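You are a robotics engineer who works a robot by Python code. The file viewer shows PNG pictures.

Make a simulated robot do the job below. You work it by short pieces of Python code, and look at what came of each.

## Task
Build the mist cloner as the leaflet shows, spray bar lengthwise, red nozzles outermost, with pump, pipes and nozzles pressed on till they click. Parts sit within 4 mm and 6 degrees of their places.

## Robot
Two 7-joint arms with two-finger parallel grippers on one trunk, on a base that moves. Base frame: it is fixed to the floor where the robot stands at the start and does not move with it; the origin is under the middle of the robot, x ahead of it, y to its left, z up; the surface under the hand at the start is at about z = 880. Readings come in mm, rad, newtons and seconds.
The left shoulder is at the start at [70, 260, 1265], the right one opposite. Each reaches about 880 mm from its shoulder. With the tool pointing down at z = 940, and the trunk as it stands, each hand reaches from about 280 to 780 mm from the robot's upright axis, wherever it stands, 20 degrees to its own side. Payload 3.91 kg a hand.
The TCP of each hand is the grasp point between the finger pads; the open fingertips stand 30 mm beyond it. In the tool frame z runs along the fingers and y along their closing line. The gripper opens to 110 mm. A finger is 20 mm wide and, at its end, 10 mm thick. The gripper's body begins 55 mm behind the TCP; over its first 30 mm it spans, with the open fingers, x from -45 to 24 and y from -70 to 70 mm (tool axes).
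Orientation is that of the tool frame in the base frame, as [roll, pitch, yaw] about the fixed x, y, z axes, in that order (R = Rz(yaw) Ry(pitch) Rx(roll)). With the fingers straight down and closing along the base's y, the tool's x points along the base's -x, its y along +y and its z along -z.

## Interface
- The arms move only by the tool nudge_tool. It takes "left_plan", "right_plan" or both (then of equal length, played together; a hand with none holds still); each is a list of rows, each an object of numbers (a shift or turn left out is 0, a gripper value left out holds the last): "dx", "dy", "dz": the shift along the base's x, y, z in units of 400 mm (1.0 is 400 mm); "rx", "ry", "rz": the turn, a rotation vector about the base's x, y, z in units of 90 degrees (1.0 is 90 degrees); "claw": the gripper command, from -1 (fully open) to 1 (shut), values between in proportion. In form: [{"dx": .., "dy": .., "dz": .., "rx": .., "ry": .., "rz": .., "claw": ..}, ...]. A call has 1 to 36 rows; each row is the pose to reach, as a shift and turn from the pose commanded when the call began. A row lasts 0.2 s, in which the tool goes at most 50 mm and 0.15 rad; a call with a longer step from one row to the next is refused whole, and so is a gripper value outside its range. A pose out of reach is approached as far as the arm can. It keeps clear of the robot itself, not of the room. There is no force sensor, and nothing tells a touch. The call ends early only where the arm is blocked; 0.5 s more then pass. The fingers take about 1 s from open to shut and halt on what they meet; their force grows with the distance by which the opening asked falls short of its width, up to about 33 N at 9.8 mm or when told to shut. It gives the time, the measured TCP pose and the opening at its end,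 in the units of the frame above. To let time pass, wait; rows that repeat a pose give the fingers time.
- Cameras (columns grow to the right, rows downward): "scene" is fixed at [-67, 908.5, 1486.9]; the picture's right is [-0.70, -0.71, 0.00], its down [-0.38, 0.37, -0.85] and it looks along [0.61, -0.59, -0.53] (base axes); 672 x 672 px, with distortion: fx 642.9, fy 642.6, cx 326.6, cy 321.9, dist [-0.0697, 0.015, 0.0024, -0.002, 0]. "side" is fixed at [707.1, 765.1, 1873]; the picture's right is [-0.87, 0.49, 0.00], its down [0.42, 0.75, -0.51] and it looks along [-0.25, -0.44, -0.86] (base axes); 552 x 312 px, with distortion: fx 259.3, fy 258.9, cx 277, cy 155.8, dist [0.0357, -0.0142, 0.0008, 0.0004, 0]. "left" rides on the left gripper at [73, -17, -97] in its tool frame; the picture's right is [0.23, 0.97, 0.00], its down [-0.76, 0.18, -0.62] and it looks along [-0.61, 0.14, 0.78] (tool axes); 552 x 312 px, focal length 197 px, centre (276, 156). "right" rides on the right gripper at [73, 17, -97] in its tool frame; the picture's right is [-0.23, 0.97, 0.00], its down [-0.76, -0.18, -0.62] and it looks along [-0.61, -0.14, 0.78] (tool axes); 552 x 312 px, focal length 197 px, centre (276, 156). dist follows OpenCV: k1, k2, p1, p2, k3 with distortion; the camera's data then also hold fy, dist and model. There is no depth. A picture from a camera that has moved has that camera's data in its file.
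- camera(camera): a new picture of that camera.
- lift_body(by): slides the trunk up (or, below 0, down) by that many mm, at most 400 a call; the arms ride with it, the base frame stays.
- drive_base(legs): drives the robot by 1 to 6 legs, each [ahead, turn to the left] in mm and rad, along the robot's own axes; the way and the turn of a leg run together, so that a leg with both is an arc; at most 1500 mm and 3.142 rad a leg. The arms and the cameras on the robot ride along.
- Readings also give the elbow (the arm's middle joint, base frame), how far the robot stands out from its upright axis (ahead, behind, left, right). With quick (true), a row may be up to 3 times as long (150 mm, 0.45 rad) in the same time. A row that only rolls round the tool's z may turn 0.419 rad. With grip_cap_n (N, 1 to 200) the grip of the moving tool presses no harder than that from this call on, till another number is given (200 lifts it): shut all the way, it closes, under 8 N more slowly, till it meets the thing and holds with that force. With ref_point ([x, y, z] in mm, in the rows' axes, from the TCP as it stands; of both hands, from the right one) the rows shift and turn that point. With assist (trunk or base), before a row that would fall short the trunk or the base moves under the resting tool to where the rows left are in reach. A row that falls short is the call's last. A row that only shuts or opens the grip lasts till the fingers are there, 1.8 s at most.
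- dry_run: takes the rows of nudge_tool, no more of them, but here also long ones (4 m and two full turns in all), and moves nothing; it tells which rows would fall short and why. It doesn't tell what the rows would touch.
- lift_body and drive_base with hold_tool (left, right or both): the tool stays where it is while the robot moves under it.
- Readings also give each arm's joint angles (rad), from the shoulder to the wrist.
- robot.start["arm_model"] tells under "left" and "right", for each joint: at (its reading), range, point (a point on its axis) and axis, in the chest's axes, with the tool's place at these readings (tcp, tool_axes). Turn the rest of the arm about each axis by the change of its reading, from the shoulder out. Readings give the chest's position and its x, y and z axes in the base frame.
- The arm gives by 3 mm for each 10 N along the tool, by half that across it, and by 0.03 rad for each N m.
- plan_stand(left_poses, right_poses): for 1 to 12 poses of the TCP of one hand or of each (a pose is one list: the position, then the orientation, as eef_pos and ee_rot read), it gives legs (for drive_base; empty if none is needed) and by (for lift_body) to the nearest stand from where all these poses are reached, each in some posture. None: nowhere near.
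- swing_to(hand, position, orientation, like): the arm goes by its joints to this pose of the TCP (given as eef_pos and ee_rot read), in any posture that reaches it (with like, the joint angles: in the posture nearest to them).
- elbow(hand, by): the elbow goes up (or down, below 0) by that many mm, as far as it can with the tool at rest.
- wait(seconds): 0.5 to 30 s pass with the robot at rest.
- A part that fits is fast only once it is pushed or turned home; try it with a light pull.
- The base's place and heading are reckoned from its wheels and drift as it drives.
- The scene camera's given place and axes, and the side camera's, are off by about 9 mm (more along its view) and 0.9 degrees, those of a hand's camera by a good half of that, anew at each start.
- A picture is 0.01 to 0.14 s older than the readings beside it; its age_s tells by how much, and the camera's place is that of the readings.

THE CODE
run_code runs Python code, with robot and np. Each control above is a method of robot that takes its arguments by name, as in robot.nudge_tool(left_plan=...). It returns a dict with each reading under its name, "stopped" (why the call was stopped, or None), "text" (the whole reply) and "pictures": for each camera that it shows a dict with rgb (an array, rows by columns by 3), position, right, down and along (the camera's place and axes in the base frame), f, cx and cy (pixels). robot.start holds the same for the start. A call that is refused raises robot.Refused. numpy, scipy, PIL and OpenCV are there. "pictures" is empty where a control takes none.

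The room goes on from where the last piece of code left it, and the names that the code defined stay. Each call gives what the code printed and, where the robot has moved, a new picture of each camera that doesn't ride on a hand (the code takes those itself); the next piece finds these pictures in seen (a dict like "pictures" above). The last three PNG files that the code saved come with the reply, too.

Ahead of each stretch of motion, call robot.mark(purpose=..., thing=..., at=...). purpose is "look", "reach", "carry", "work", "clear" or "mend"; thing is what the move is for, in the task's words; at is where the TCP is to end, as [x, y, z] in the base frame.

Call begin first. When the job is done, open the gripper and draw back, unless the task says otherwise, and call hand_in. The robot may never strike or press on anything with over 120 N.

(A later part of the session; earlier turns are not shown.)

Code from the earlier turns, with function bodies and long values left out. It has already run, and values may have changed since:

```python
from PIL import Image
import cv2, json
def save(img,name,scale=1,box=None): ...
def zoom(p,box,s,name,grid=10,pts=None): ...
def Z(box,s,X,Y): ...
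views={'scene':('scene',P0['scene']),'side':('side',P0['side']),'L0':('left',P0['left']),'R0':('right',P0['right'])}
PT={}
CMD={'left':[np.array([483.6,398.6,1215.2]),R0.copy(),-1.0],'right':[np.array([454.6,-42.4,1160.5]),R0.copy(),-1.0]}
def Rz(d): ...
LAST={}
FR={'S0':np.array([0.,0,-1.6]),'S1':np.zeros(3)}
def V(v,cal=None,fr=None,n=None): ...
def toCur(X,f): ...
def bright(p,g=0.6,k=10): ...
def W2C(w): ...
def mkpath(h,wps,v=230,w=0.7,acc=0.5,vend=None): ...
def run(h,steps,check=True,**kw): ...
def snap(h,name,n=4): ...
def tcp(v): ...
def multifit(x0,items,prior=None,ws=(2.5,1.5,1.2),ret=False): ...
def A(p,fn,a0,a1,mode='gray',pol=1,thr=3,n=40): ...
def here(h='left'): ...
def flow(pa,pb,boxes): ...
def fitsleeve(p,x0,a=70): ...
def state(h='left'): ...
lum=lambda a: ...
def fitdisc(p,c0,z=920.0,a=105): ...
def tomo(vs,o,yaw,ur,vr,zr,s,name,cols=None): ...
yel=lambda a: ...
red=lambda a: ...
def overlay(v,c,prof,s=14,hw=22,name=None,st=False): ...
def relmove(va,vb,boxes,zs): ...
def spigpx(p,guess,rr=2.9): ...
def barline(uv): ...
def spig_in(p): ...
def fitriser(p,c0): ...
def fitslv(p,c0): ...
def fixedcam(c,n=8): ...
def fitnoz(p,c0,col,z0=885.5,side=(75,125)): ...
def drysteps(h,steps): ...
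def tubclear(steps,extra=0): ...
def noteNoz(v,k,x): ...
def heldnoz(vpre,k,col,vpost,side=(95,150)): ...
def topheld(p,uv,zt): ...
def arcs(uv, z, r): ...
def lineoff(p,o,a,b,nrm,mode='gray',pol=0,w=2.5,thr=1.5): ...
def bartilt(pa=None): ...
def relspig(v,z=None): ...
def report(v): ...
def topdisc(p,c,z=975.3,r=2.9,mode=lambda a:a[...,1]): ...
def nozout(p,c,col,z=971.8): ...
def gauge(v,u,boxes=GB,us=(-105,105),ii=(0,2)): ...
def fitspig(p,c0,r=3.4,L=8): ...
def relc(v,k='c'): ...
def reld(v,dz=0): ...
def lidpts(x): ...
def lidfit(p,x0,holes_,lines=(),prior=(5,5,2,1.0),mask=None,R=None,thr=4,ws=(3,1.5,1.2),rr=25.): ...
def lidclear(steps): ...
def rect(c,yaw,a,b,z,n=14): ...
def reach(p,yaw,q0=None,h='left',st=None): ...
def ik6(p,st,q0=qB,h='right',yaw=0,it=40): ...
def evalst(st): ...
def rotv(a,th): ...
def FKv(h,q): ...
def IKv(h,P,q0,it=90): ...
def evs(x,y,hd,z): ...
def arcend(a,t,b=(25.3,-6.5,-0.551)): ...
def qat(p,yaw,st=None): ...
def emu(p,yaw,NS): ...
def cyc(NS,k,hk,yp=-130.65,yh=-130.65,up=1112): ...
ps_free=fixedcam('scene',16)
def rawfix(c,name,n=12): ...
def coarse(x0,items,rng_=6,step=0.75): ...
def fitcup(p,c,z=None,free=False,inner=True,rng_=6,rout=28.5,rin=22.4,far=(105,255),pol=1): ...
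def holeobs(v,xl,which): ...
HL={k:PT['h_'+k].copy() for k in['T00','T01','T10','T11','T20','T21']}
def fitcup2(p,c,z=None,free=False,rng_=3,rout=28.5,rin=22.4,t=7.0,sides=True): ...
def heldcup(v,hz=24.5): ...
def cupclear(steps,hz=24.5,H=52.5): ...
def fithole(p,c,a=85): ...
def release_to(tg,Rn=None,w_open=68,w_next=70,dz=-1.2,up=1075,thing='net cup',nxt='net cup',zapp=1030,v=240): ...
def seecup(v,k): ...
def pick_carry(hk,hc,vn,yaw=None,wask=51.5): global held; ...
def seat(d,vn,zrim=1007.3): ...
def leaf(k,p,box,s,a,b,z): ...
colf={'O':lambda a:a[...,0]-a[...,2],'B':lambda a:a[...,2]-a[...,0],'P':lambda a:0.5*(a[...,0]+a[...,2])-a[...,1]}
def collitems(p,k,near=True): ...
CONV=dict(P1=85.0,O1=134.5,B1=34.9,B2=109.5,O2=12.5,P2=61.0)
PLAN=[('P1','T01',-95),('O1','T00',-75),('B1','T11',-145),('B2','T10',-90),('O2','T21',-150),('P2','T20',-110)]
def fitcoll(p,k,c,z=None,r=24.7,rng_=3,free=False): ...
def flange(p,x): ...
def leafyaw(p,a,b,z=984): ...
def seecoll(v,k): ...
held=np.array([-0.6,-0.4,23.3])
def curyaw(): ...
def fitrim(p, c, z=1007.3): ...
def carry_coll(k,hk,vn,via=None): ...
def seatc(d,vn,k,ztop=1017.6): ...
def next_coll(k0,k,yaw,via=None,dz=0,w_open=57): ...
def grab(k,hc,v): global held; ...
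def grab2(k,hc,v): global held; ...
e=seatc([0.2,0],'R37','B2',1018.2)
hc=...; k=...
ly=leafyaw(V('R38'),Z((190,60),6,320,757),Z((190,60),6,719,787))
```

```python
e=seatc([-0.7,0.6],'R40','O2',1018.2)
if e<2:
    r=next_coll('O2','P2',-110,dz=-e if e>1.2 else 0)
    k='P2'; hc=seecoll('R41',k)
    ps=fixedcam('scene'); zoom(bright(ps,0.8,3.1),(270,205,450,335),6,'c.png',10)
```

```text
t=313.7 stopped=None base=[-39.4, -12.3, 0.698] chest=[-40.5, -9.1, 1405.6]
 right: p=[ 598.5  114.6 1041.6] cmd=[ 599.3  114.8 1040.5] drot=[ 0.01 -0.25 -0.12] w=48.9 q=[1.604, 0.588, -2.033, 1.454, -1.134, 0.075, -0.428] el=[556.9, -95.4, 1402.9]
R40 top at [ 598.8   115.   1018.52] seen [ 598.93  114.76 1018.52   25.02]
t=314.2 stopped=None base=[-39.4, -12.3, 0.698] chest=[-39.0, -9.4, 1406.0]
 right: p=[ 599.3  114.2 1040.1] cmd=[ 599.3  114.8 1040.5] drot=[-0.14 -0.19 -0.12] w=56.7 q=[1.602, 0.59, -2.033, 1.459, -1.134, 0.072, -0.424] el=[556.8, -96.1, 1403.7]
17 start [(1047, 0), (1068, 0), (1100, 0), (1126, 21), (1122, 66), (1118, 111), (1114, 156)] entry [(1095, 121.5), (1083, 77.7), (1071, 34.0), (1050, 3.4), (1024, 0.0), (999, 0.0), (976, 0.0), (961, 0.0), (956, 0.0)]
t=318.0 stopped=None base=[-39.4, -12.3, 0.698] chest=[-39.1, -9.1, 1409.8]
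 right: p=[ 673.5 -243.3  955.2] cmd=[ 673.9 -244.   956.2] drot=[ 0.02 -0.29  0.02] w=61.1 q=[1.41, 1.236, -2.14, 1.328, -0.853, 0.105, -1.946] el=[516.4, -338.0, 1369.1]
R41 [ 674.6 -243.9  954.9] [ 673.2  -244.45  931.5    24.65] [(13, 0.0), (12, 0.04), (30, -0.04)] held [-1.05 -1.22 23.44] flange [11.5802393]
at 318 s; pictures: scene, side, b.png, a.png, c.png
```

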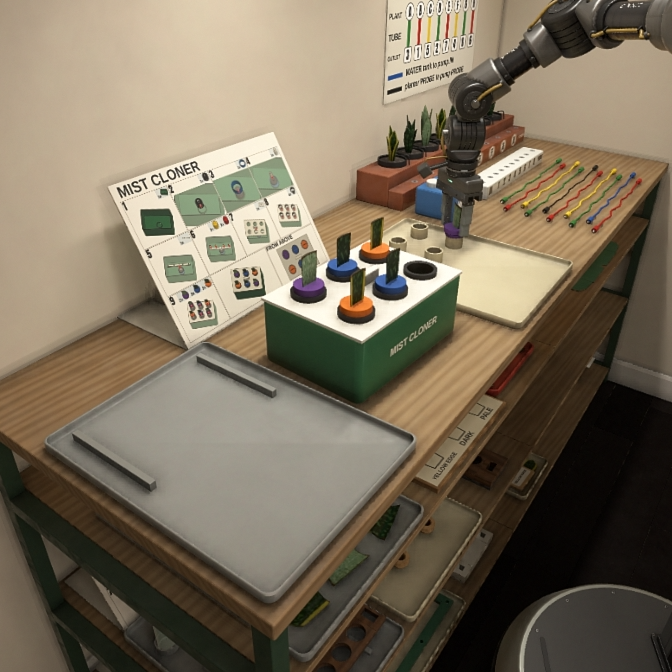

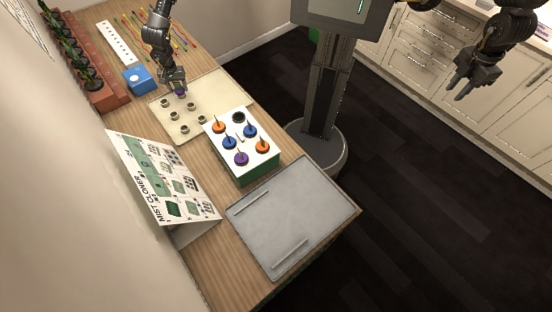

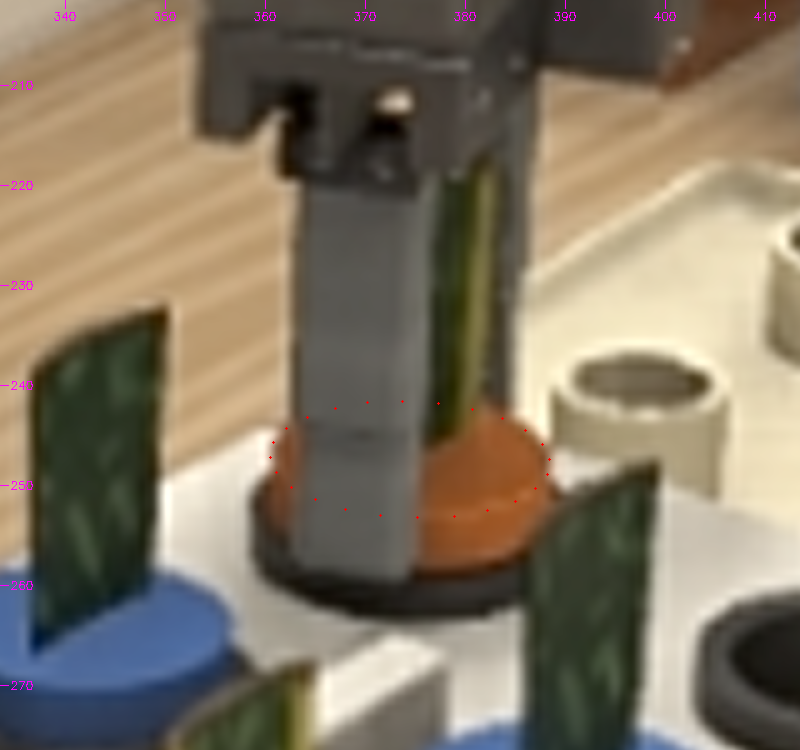

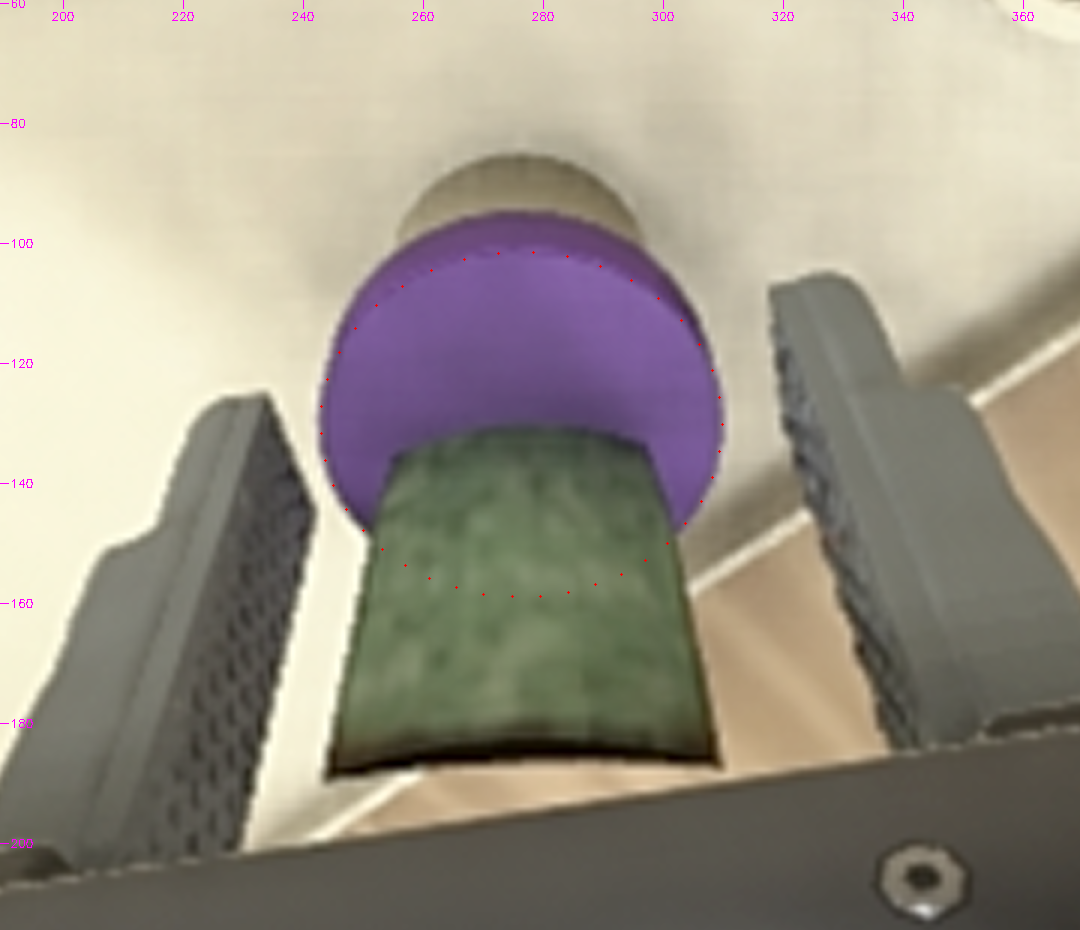

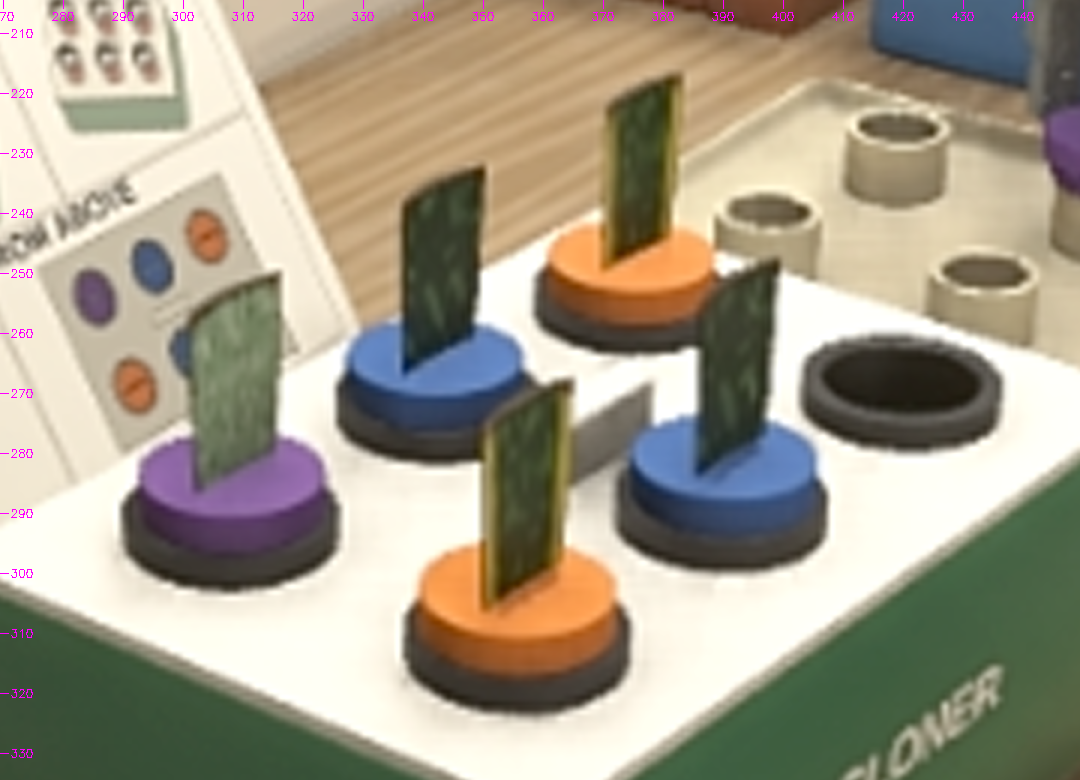

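```python
ly=leafyaw(V('R41'),Z((190,60),6,325,782),Z((190,60),6,724,769)); print(ly)
CONV['P2']=0.5*(ly[0]-90+61.0); print(CONV['P2'])
x,info=fitcup(V('R40'),HL['T20'],1007.6,rng_=3,rout=29,rin=22.6) if False else (None,None)
HL['T20']=np.array([504.2,103.6,998.7])
if grab(k,hc,'R41'):
    robot.mark(purpose='carry',thing='purple collar',at=[*HL['T20'][:2].round(1).tolist(),1042])
    d=carry_coll('P2','T20','R42',via=(565,-60)); print(d)
```

```text
(np.float64(149.8), array([ 672.1, -246.4,  984. ]), np.float64(35.9))
60.400000000000006
t=318.8 stopped=None base=[-39.4, -12.3, 0.698] chest=[-38.8, -9.3, 1409.8]
 right: p=[ 673.7 -243.3  954.9] cmd=[ 673.9 -244.   956.2] drot=[ 0.06 -0.18  0.02] w=48.6 q=[1.41, 1.236, -2.14, 1.328, -0.853, 0.105, -1.944] el=[516.4, -338.0, 1369.1]
held [-1.42 -0.3  23.29] [-1.79 -0.25 23.14] [(0.51, 0.39, 0.967)]
18 start [(963, 0), (982, 0), (1013, 0), (1045, 0), (1078, 1), (1106, 24), (1109, 67), (1109, 110)] entry [(1110, 58.0), (1110, 14.5), (1090, 0.0), (1072, 0.0), (1060, 0.0), (1056, 0.0)]
t=323.0 stopped=None base=[-39.4, -12.3, 0.698] chest=[-39.3, -10.7, 1407.8]
 right: p=[ 502.8  102.9 1054.3] cmd=[ 505.6  103.7 1056.3] drot=[-0.33 -0.21 -0.09] w=48.6 q=[1.616, 0.616, -1.977, 1.852, -1.199, -0.072, 0.066] el=[556.5, -103.2, 1410.9]
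R42 collar [ 502.64  103.   1031.9 ] seen [ 503.56  102.61 1031.9    24.67] cup [504.29 103.03  28.96] [(40, 0.0)] prior [504.2 103.6]
[1.64953801 0.02570125]
at 323 s; pictures: scene, side, a.png, b.png
```

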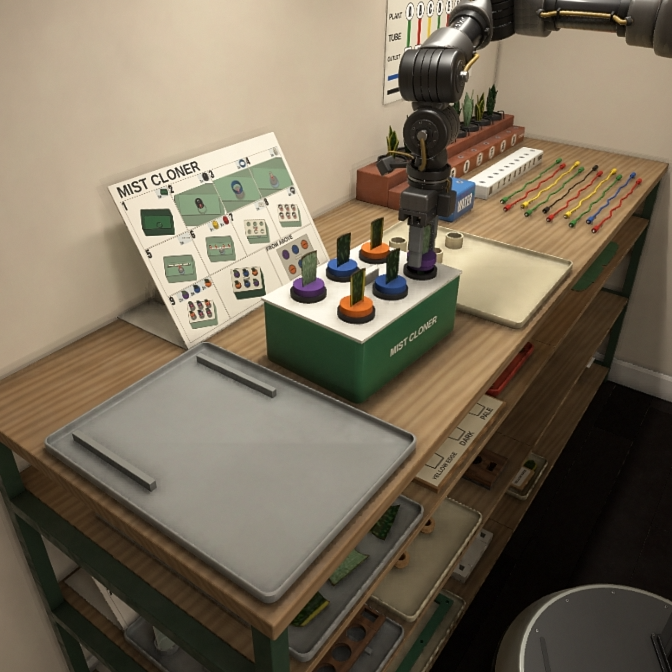

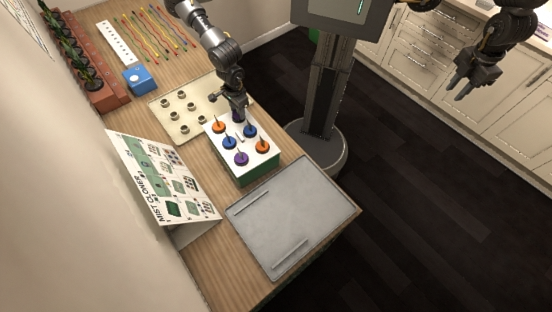

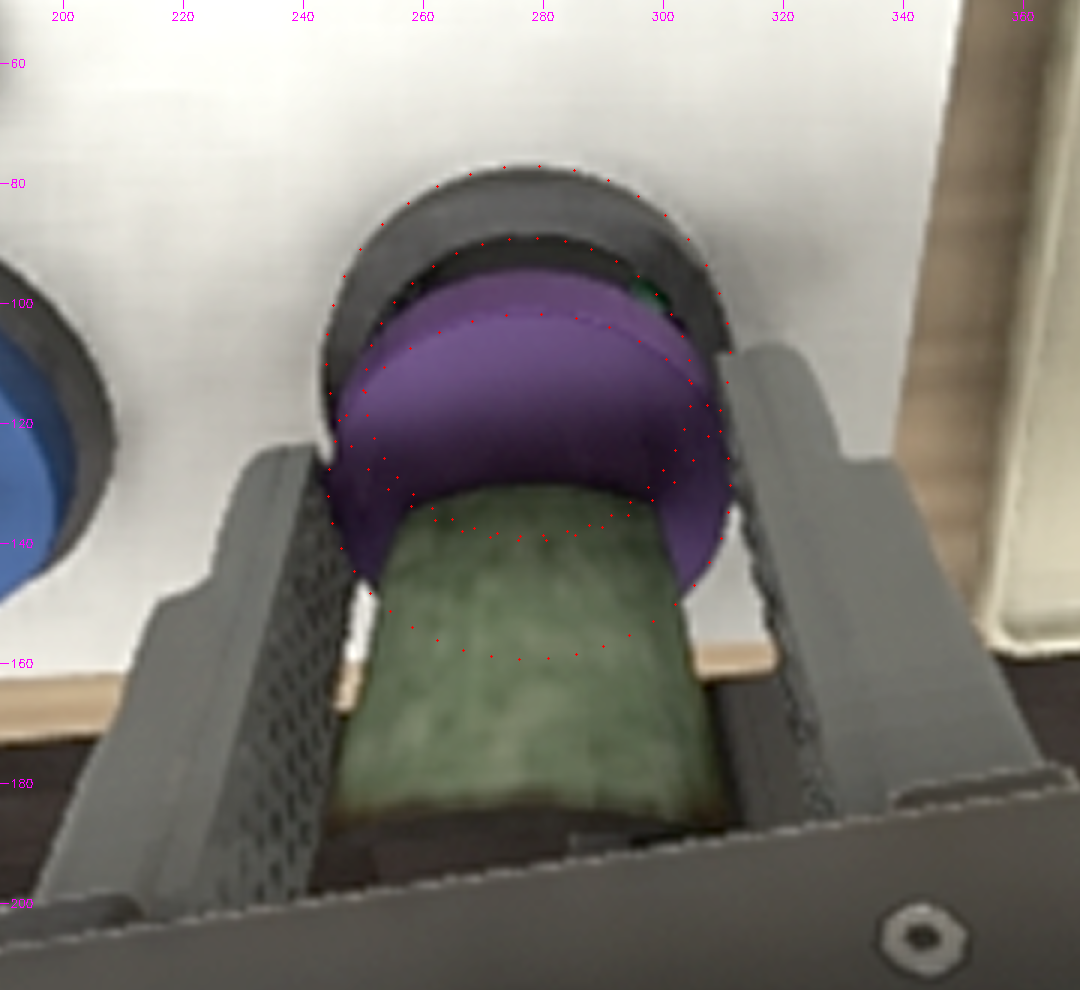

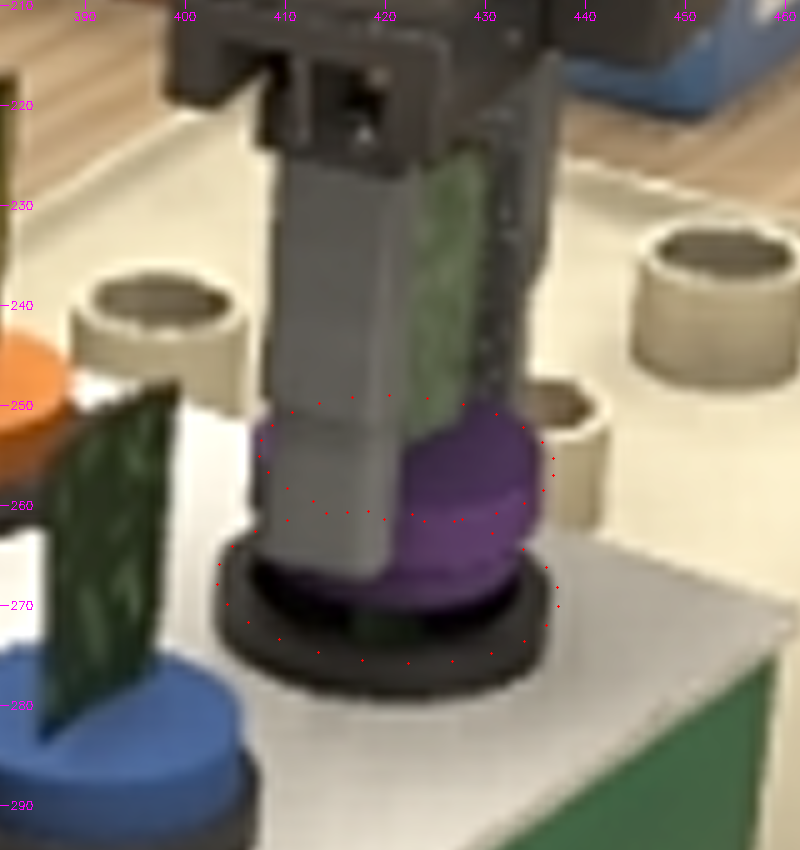

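```python
e=seatc([1.3,0],'R43','P2',1018.2)
if e<2:
    release_to(None,w_open=57,dz=-e if e>1.2 else 0,thing='purple collar',up=1130)
    c0=CMD['right'][0].copy(); end=np.array([500,-60,1170.])
    robot.mark(purpose='clear',thing='mist cloner',at=end.tolist())
    st_=mkpath('right',[(np.array([c0[0],c0[1],1112.]),None,None,0,180),(np.array([c0[0],c0[1]-5,1150.]),None,W2C(66),30),(end,None,-1.0)],v=220)
    print([(s[0].round(0).tolist(),round((1-s[2])*55)) for s in st_])
    r=run('right',st_)
    ps=fixedcam('scene',14); zoom(bright(ps,0.85,2.3),(255,205,475,365),5,'c.png',10)
    sd=fixedcam('side',14); zoom(sd,(190,90,300,195),9,'a.png',10)
```

```text
t=324.0 stopped=None base=[-39.4, -12.3, 0.698] chest=[-40.8, -10.6, 1408.5]
 right: p=[ 506.3  104.6 1040.3] cmd=[ 506.6  103.7 1041.2] drot=[-0.   -0.12 -0.03] w=48.6 q=[1.587, 0.616, -1.984, 1.822, -1.176, -0.087, 0.038] el=[554.5, -108.2, 1402.4]
R43 top at [ 504.91  104.13 1017.77] seen [ 504.77  104.43 1017.77   24.91]
t=324.6 stopped=None base=[-39.4, -12.3, 0.698] chest=[-38.2, -9.4, 1408.3]
 right: p=[ 507.   103.8 1040.4] cmd=[ 506.6  103.7 1041.2] drot=[ 0.06 -0.1  -0.03] w=57.6 q=[1.585, 0.618, -1.984, 1.822, -1.175, -0.089, 0.037] el=[554.7, -105.4, 1401.2]
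[([507.0, 104.0, 1048.0], 57), ([507.0, 104.0, 1069.0], 57), ([507.0, 104.0, 1103.0], 57), ([506.0, 96.0, 1142.0], 65), ([505.0, 57.0, 1155.0], 78), ([503.0, 14.0, 1161.0], 89), ([501.0, -26.0, 1166.0], 101), ([500.0, -52.0, 1169.0], 108), ([500.0, -60.0, 1170.0], 110)]
t=326.9 stopped=None base=[-39.4, -12.3, 0.698] chest=[-39.6, -9.4, 1409.8]
 right: p=[ 499.7  -61.6 1166.9] cmd=[ 500.  -60. 1170.] drot=[ 0.1  -0.21 -0.09] w=108.3 q=[2.049, 1.079, -2.124, 2.328, -1.328, 0.072, 0.049] el=[530.2, -288.2, 1486.3]
at 327 s; pictures: scene, side, b.png, c.png, a.png
```

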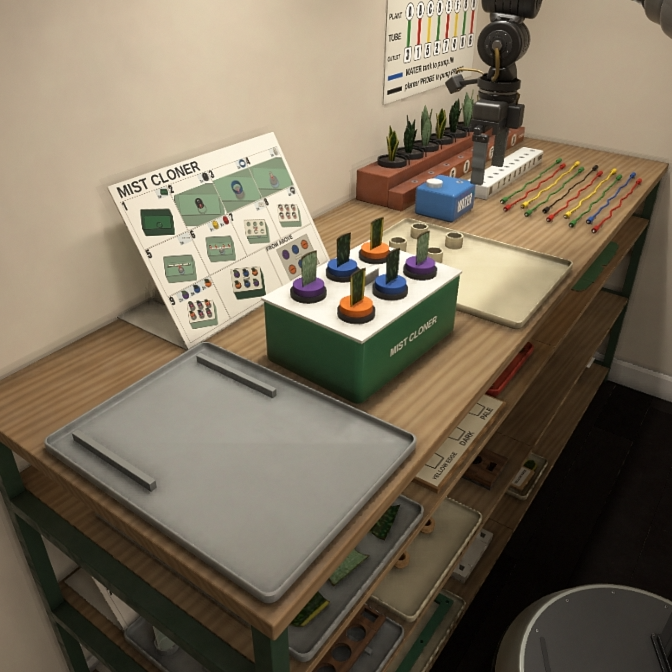

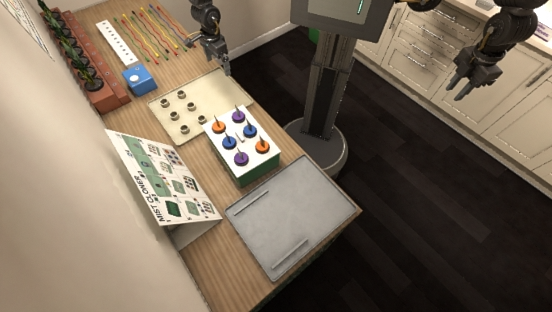

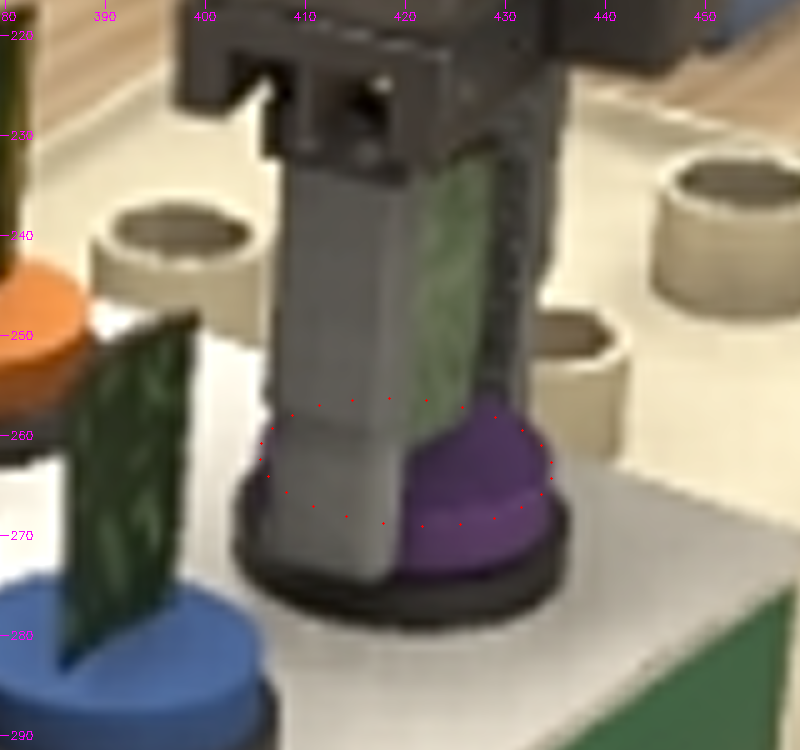

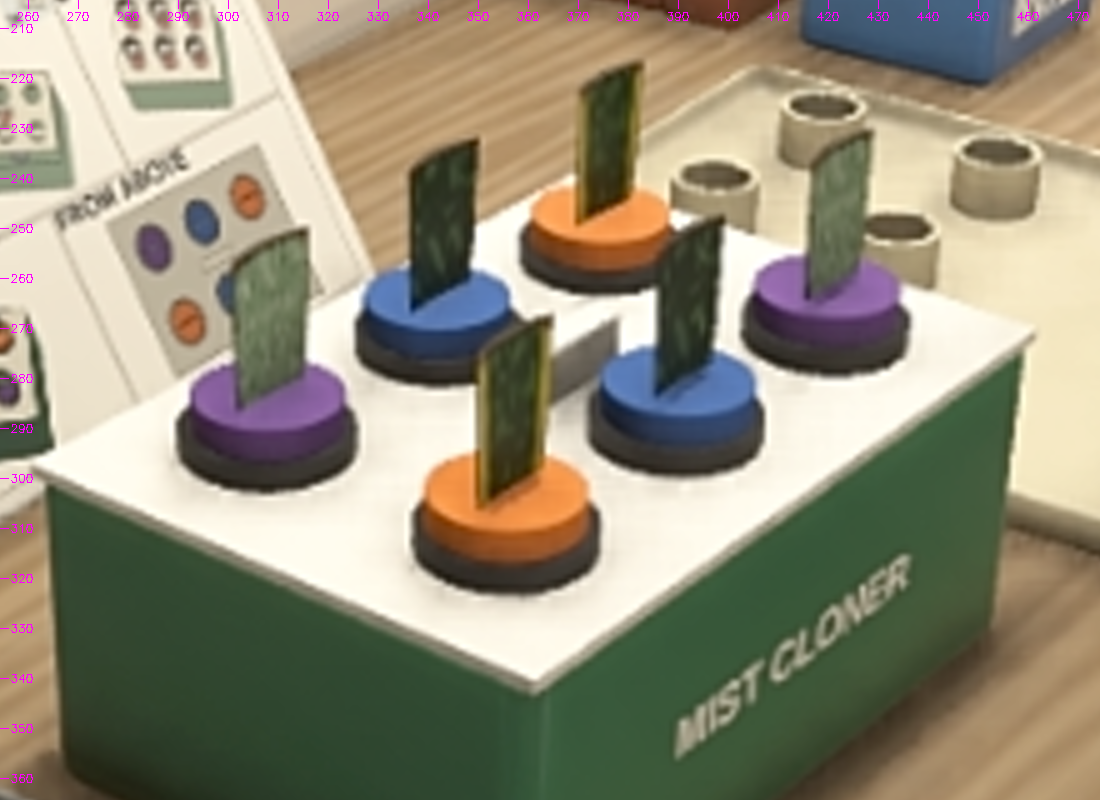

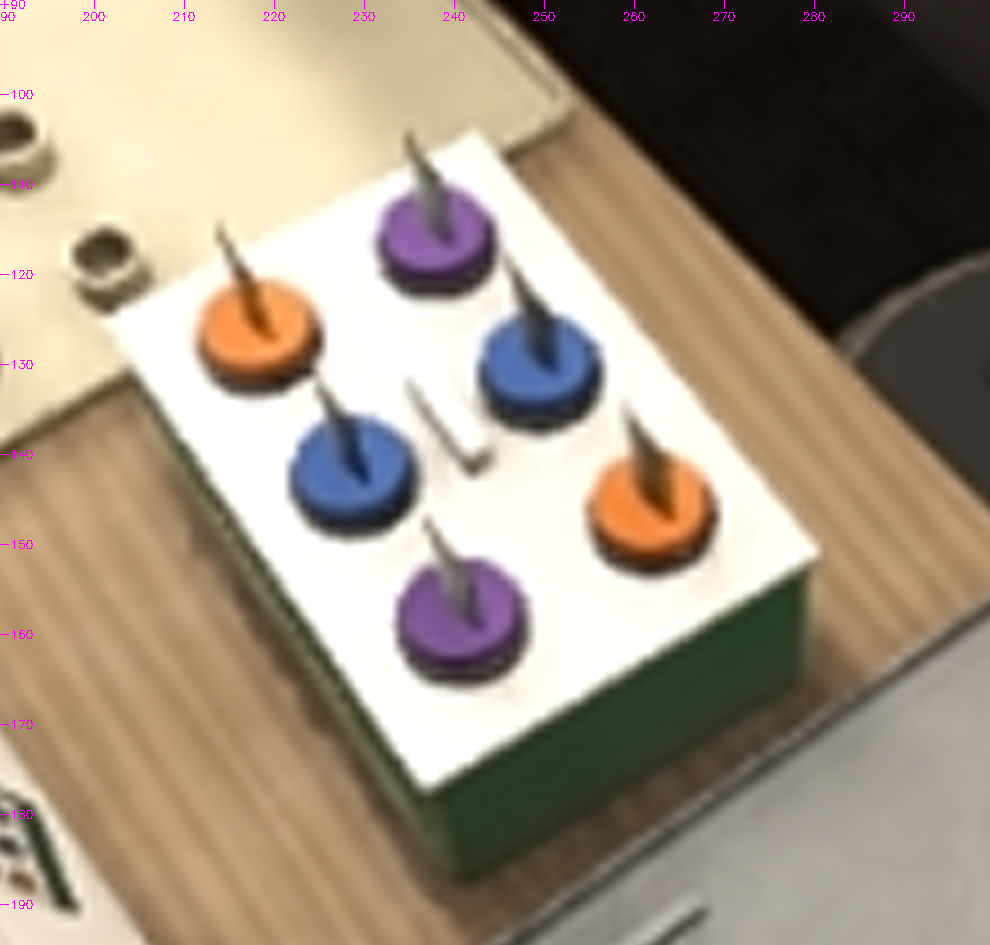

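```python
p=snap('right','R44'); save(p['rgb'],'a.png',2)
tubc=toCur(np.array([547.2,182,0]),FR['S1']); tyaw=4.3+FR['S1'][2]; print('tub',tubc.round(1),round(tyaw,2))
NOM={'T00':(-1,1),'T01':(1,1),'T10':(-1,0),'T11':(1,0),'T20':(-1,-1),'T21':(1,-1)}
for k,hk,_ in PLAN:
    n_=tubc+Rz(tyaw)@[47.9*NOM[hk][0],90*NOM[hk][1],0]
    its=[]
    for q in(ps,sd): its+=[A(q,lambda x:(x[0],x[1],x[2],x[3]),85,135,colf[k[0]],-1,3,16),A(q,lambda x:(x[0],x[1],x[2],x[3]),-135,-85,colf[k[0]],-1,3,16),A(q,lambda x:(x[0],x[1],x[2]-11,x[3]),-70,70,colf[k[0]],-1,3,24)]
    x,info=multifit([n_[0],n_[1],1018.3,24.7],its,prior=[5,5,5,.7],ws=(1.5,1.2)); print(k,hk,x.round(1),'offset',(x[:2]-n_[:2]).round(1))
print('lid shift px',flow(ps_free,ps,[(255,288,275,305),(350,332,372,350)]))
a0=views['scene'][1]['rgb'].astype(float); a1=ps['rgb'].astype(float)
dif=np.abs(cv2.GaussianBlur(a0,(0,0),1)-cv2.GaussianBlur(a1,(0,0),1)).max(2)
Image.fromarray(np.hstack([a0.astype(np.uint8),np.repeat(np.clip(dif*3,0,255)[...,None],3,2).astype(np.uint8)])).save('b.png')
print(LAST['r']['text'])
```

```text
tub [542.4 199.7   0. ] 6.01
P1 T01 [ 580.1  292.7 1019.4   24.4] offset [-0.4 -1.5]
O1 T00 [ 485.3  283.4 1019.4   24.7] offset [-0.  -0.8]
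B1 T11 [ 592.   204.1 1019.3   24.3] offset [ 2.  -0.6]
B2 T10 [ 495.4  192.5 1019.5   24.4] offset [ 0.7 -2.2]
O2 T21 [ 599.1  113.8 1019.    24.2] offset [-0.3 -1.4]
P2 T20 [ 506.1  102.9 1019.2   24.6] offset [ 1.9 -2.4]
lid shift px [(0.08, -0.11, 0.998), (0.31, -0.18, 1.0)]
t: 326.9
left_eef_pos: [-53.2, 544.5, 1299.0]
left_ee_rot: [-3.14, 0.004, 2.895]
left_width: 33.5
left_joint angles: [-0.159, 2.33, 0.129, 2.332, -0.955, 0.464, 1.655]
left_elbow: [-272.0, 486.3, 1662.4]
right_eef_pos: [499.7, -61.6, 1166.9]
right_ee_rot: [-3.141, -0.004, 0.276]
right_width: 108.3
right_joint angles: [2.049, 1.079, -2.124, 2.328, -1.328, 0.072, 0.049]
right_elbow: [530.2, -288.2, 1486.3]
right joints allow a turn about the tool's z of: [2.793, -2.967]
trunk travel left (down, up): [-918.0, 22.0]
robot x, y, heading: [-39.4, -12.3, 0.698]
stands out: [464.0, 284.0, 615.0, 655.0]
chest position: [-39.6, -9.4, 1409.8]
chest axes: [[0.7661, 0.6428, -0.0003], [-0.6428, 0.7661, -0.0002], [0.0001, 0.0004, 1.0]]
at 327 s; pictures: a.png, b.png
```

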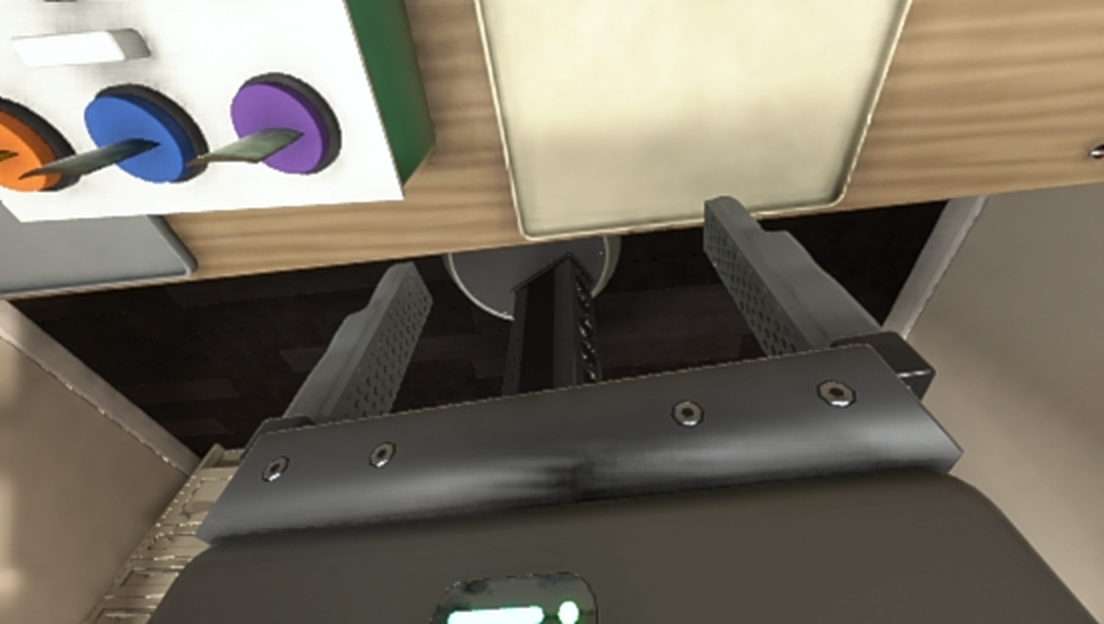

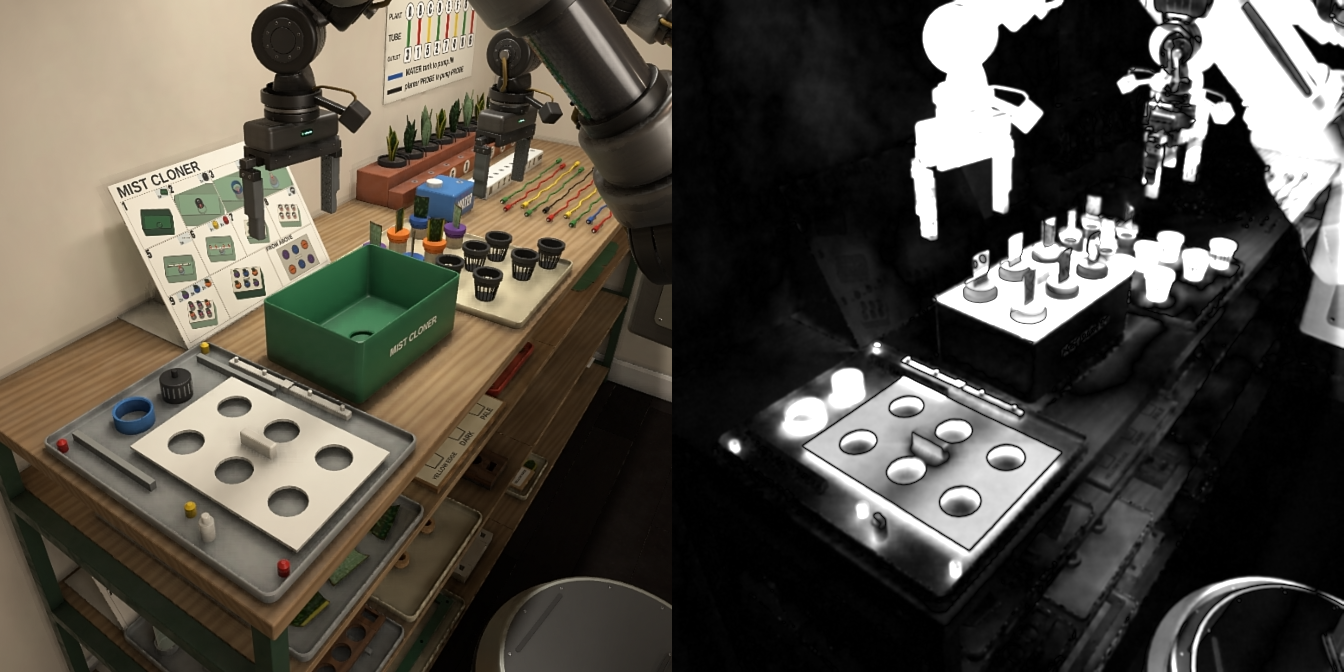

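Request:
hand_in()

```text
Handed in.
```

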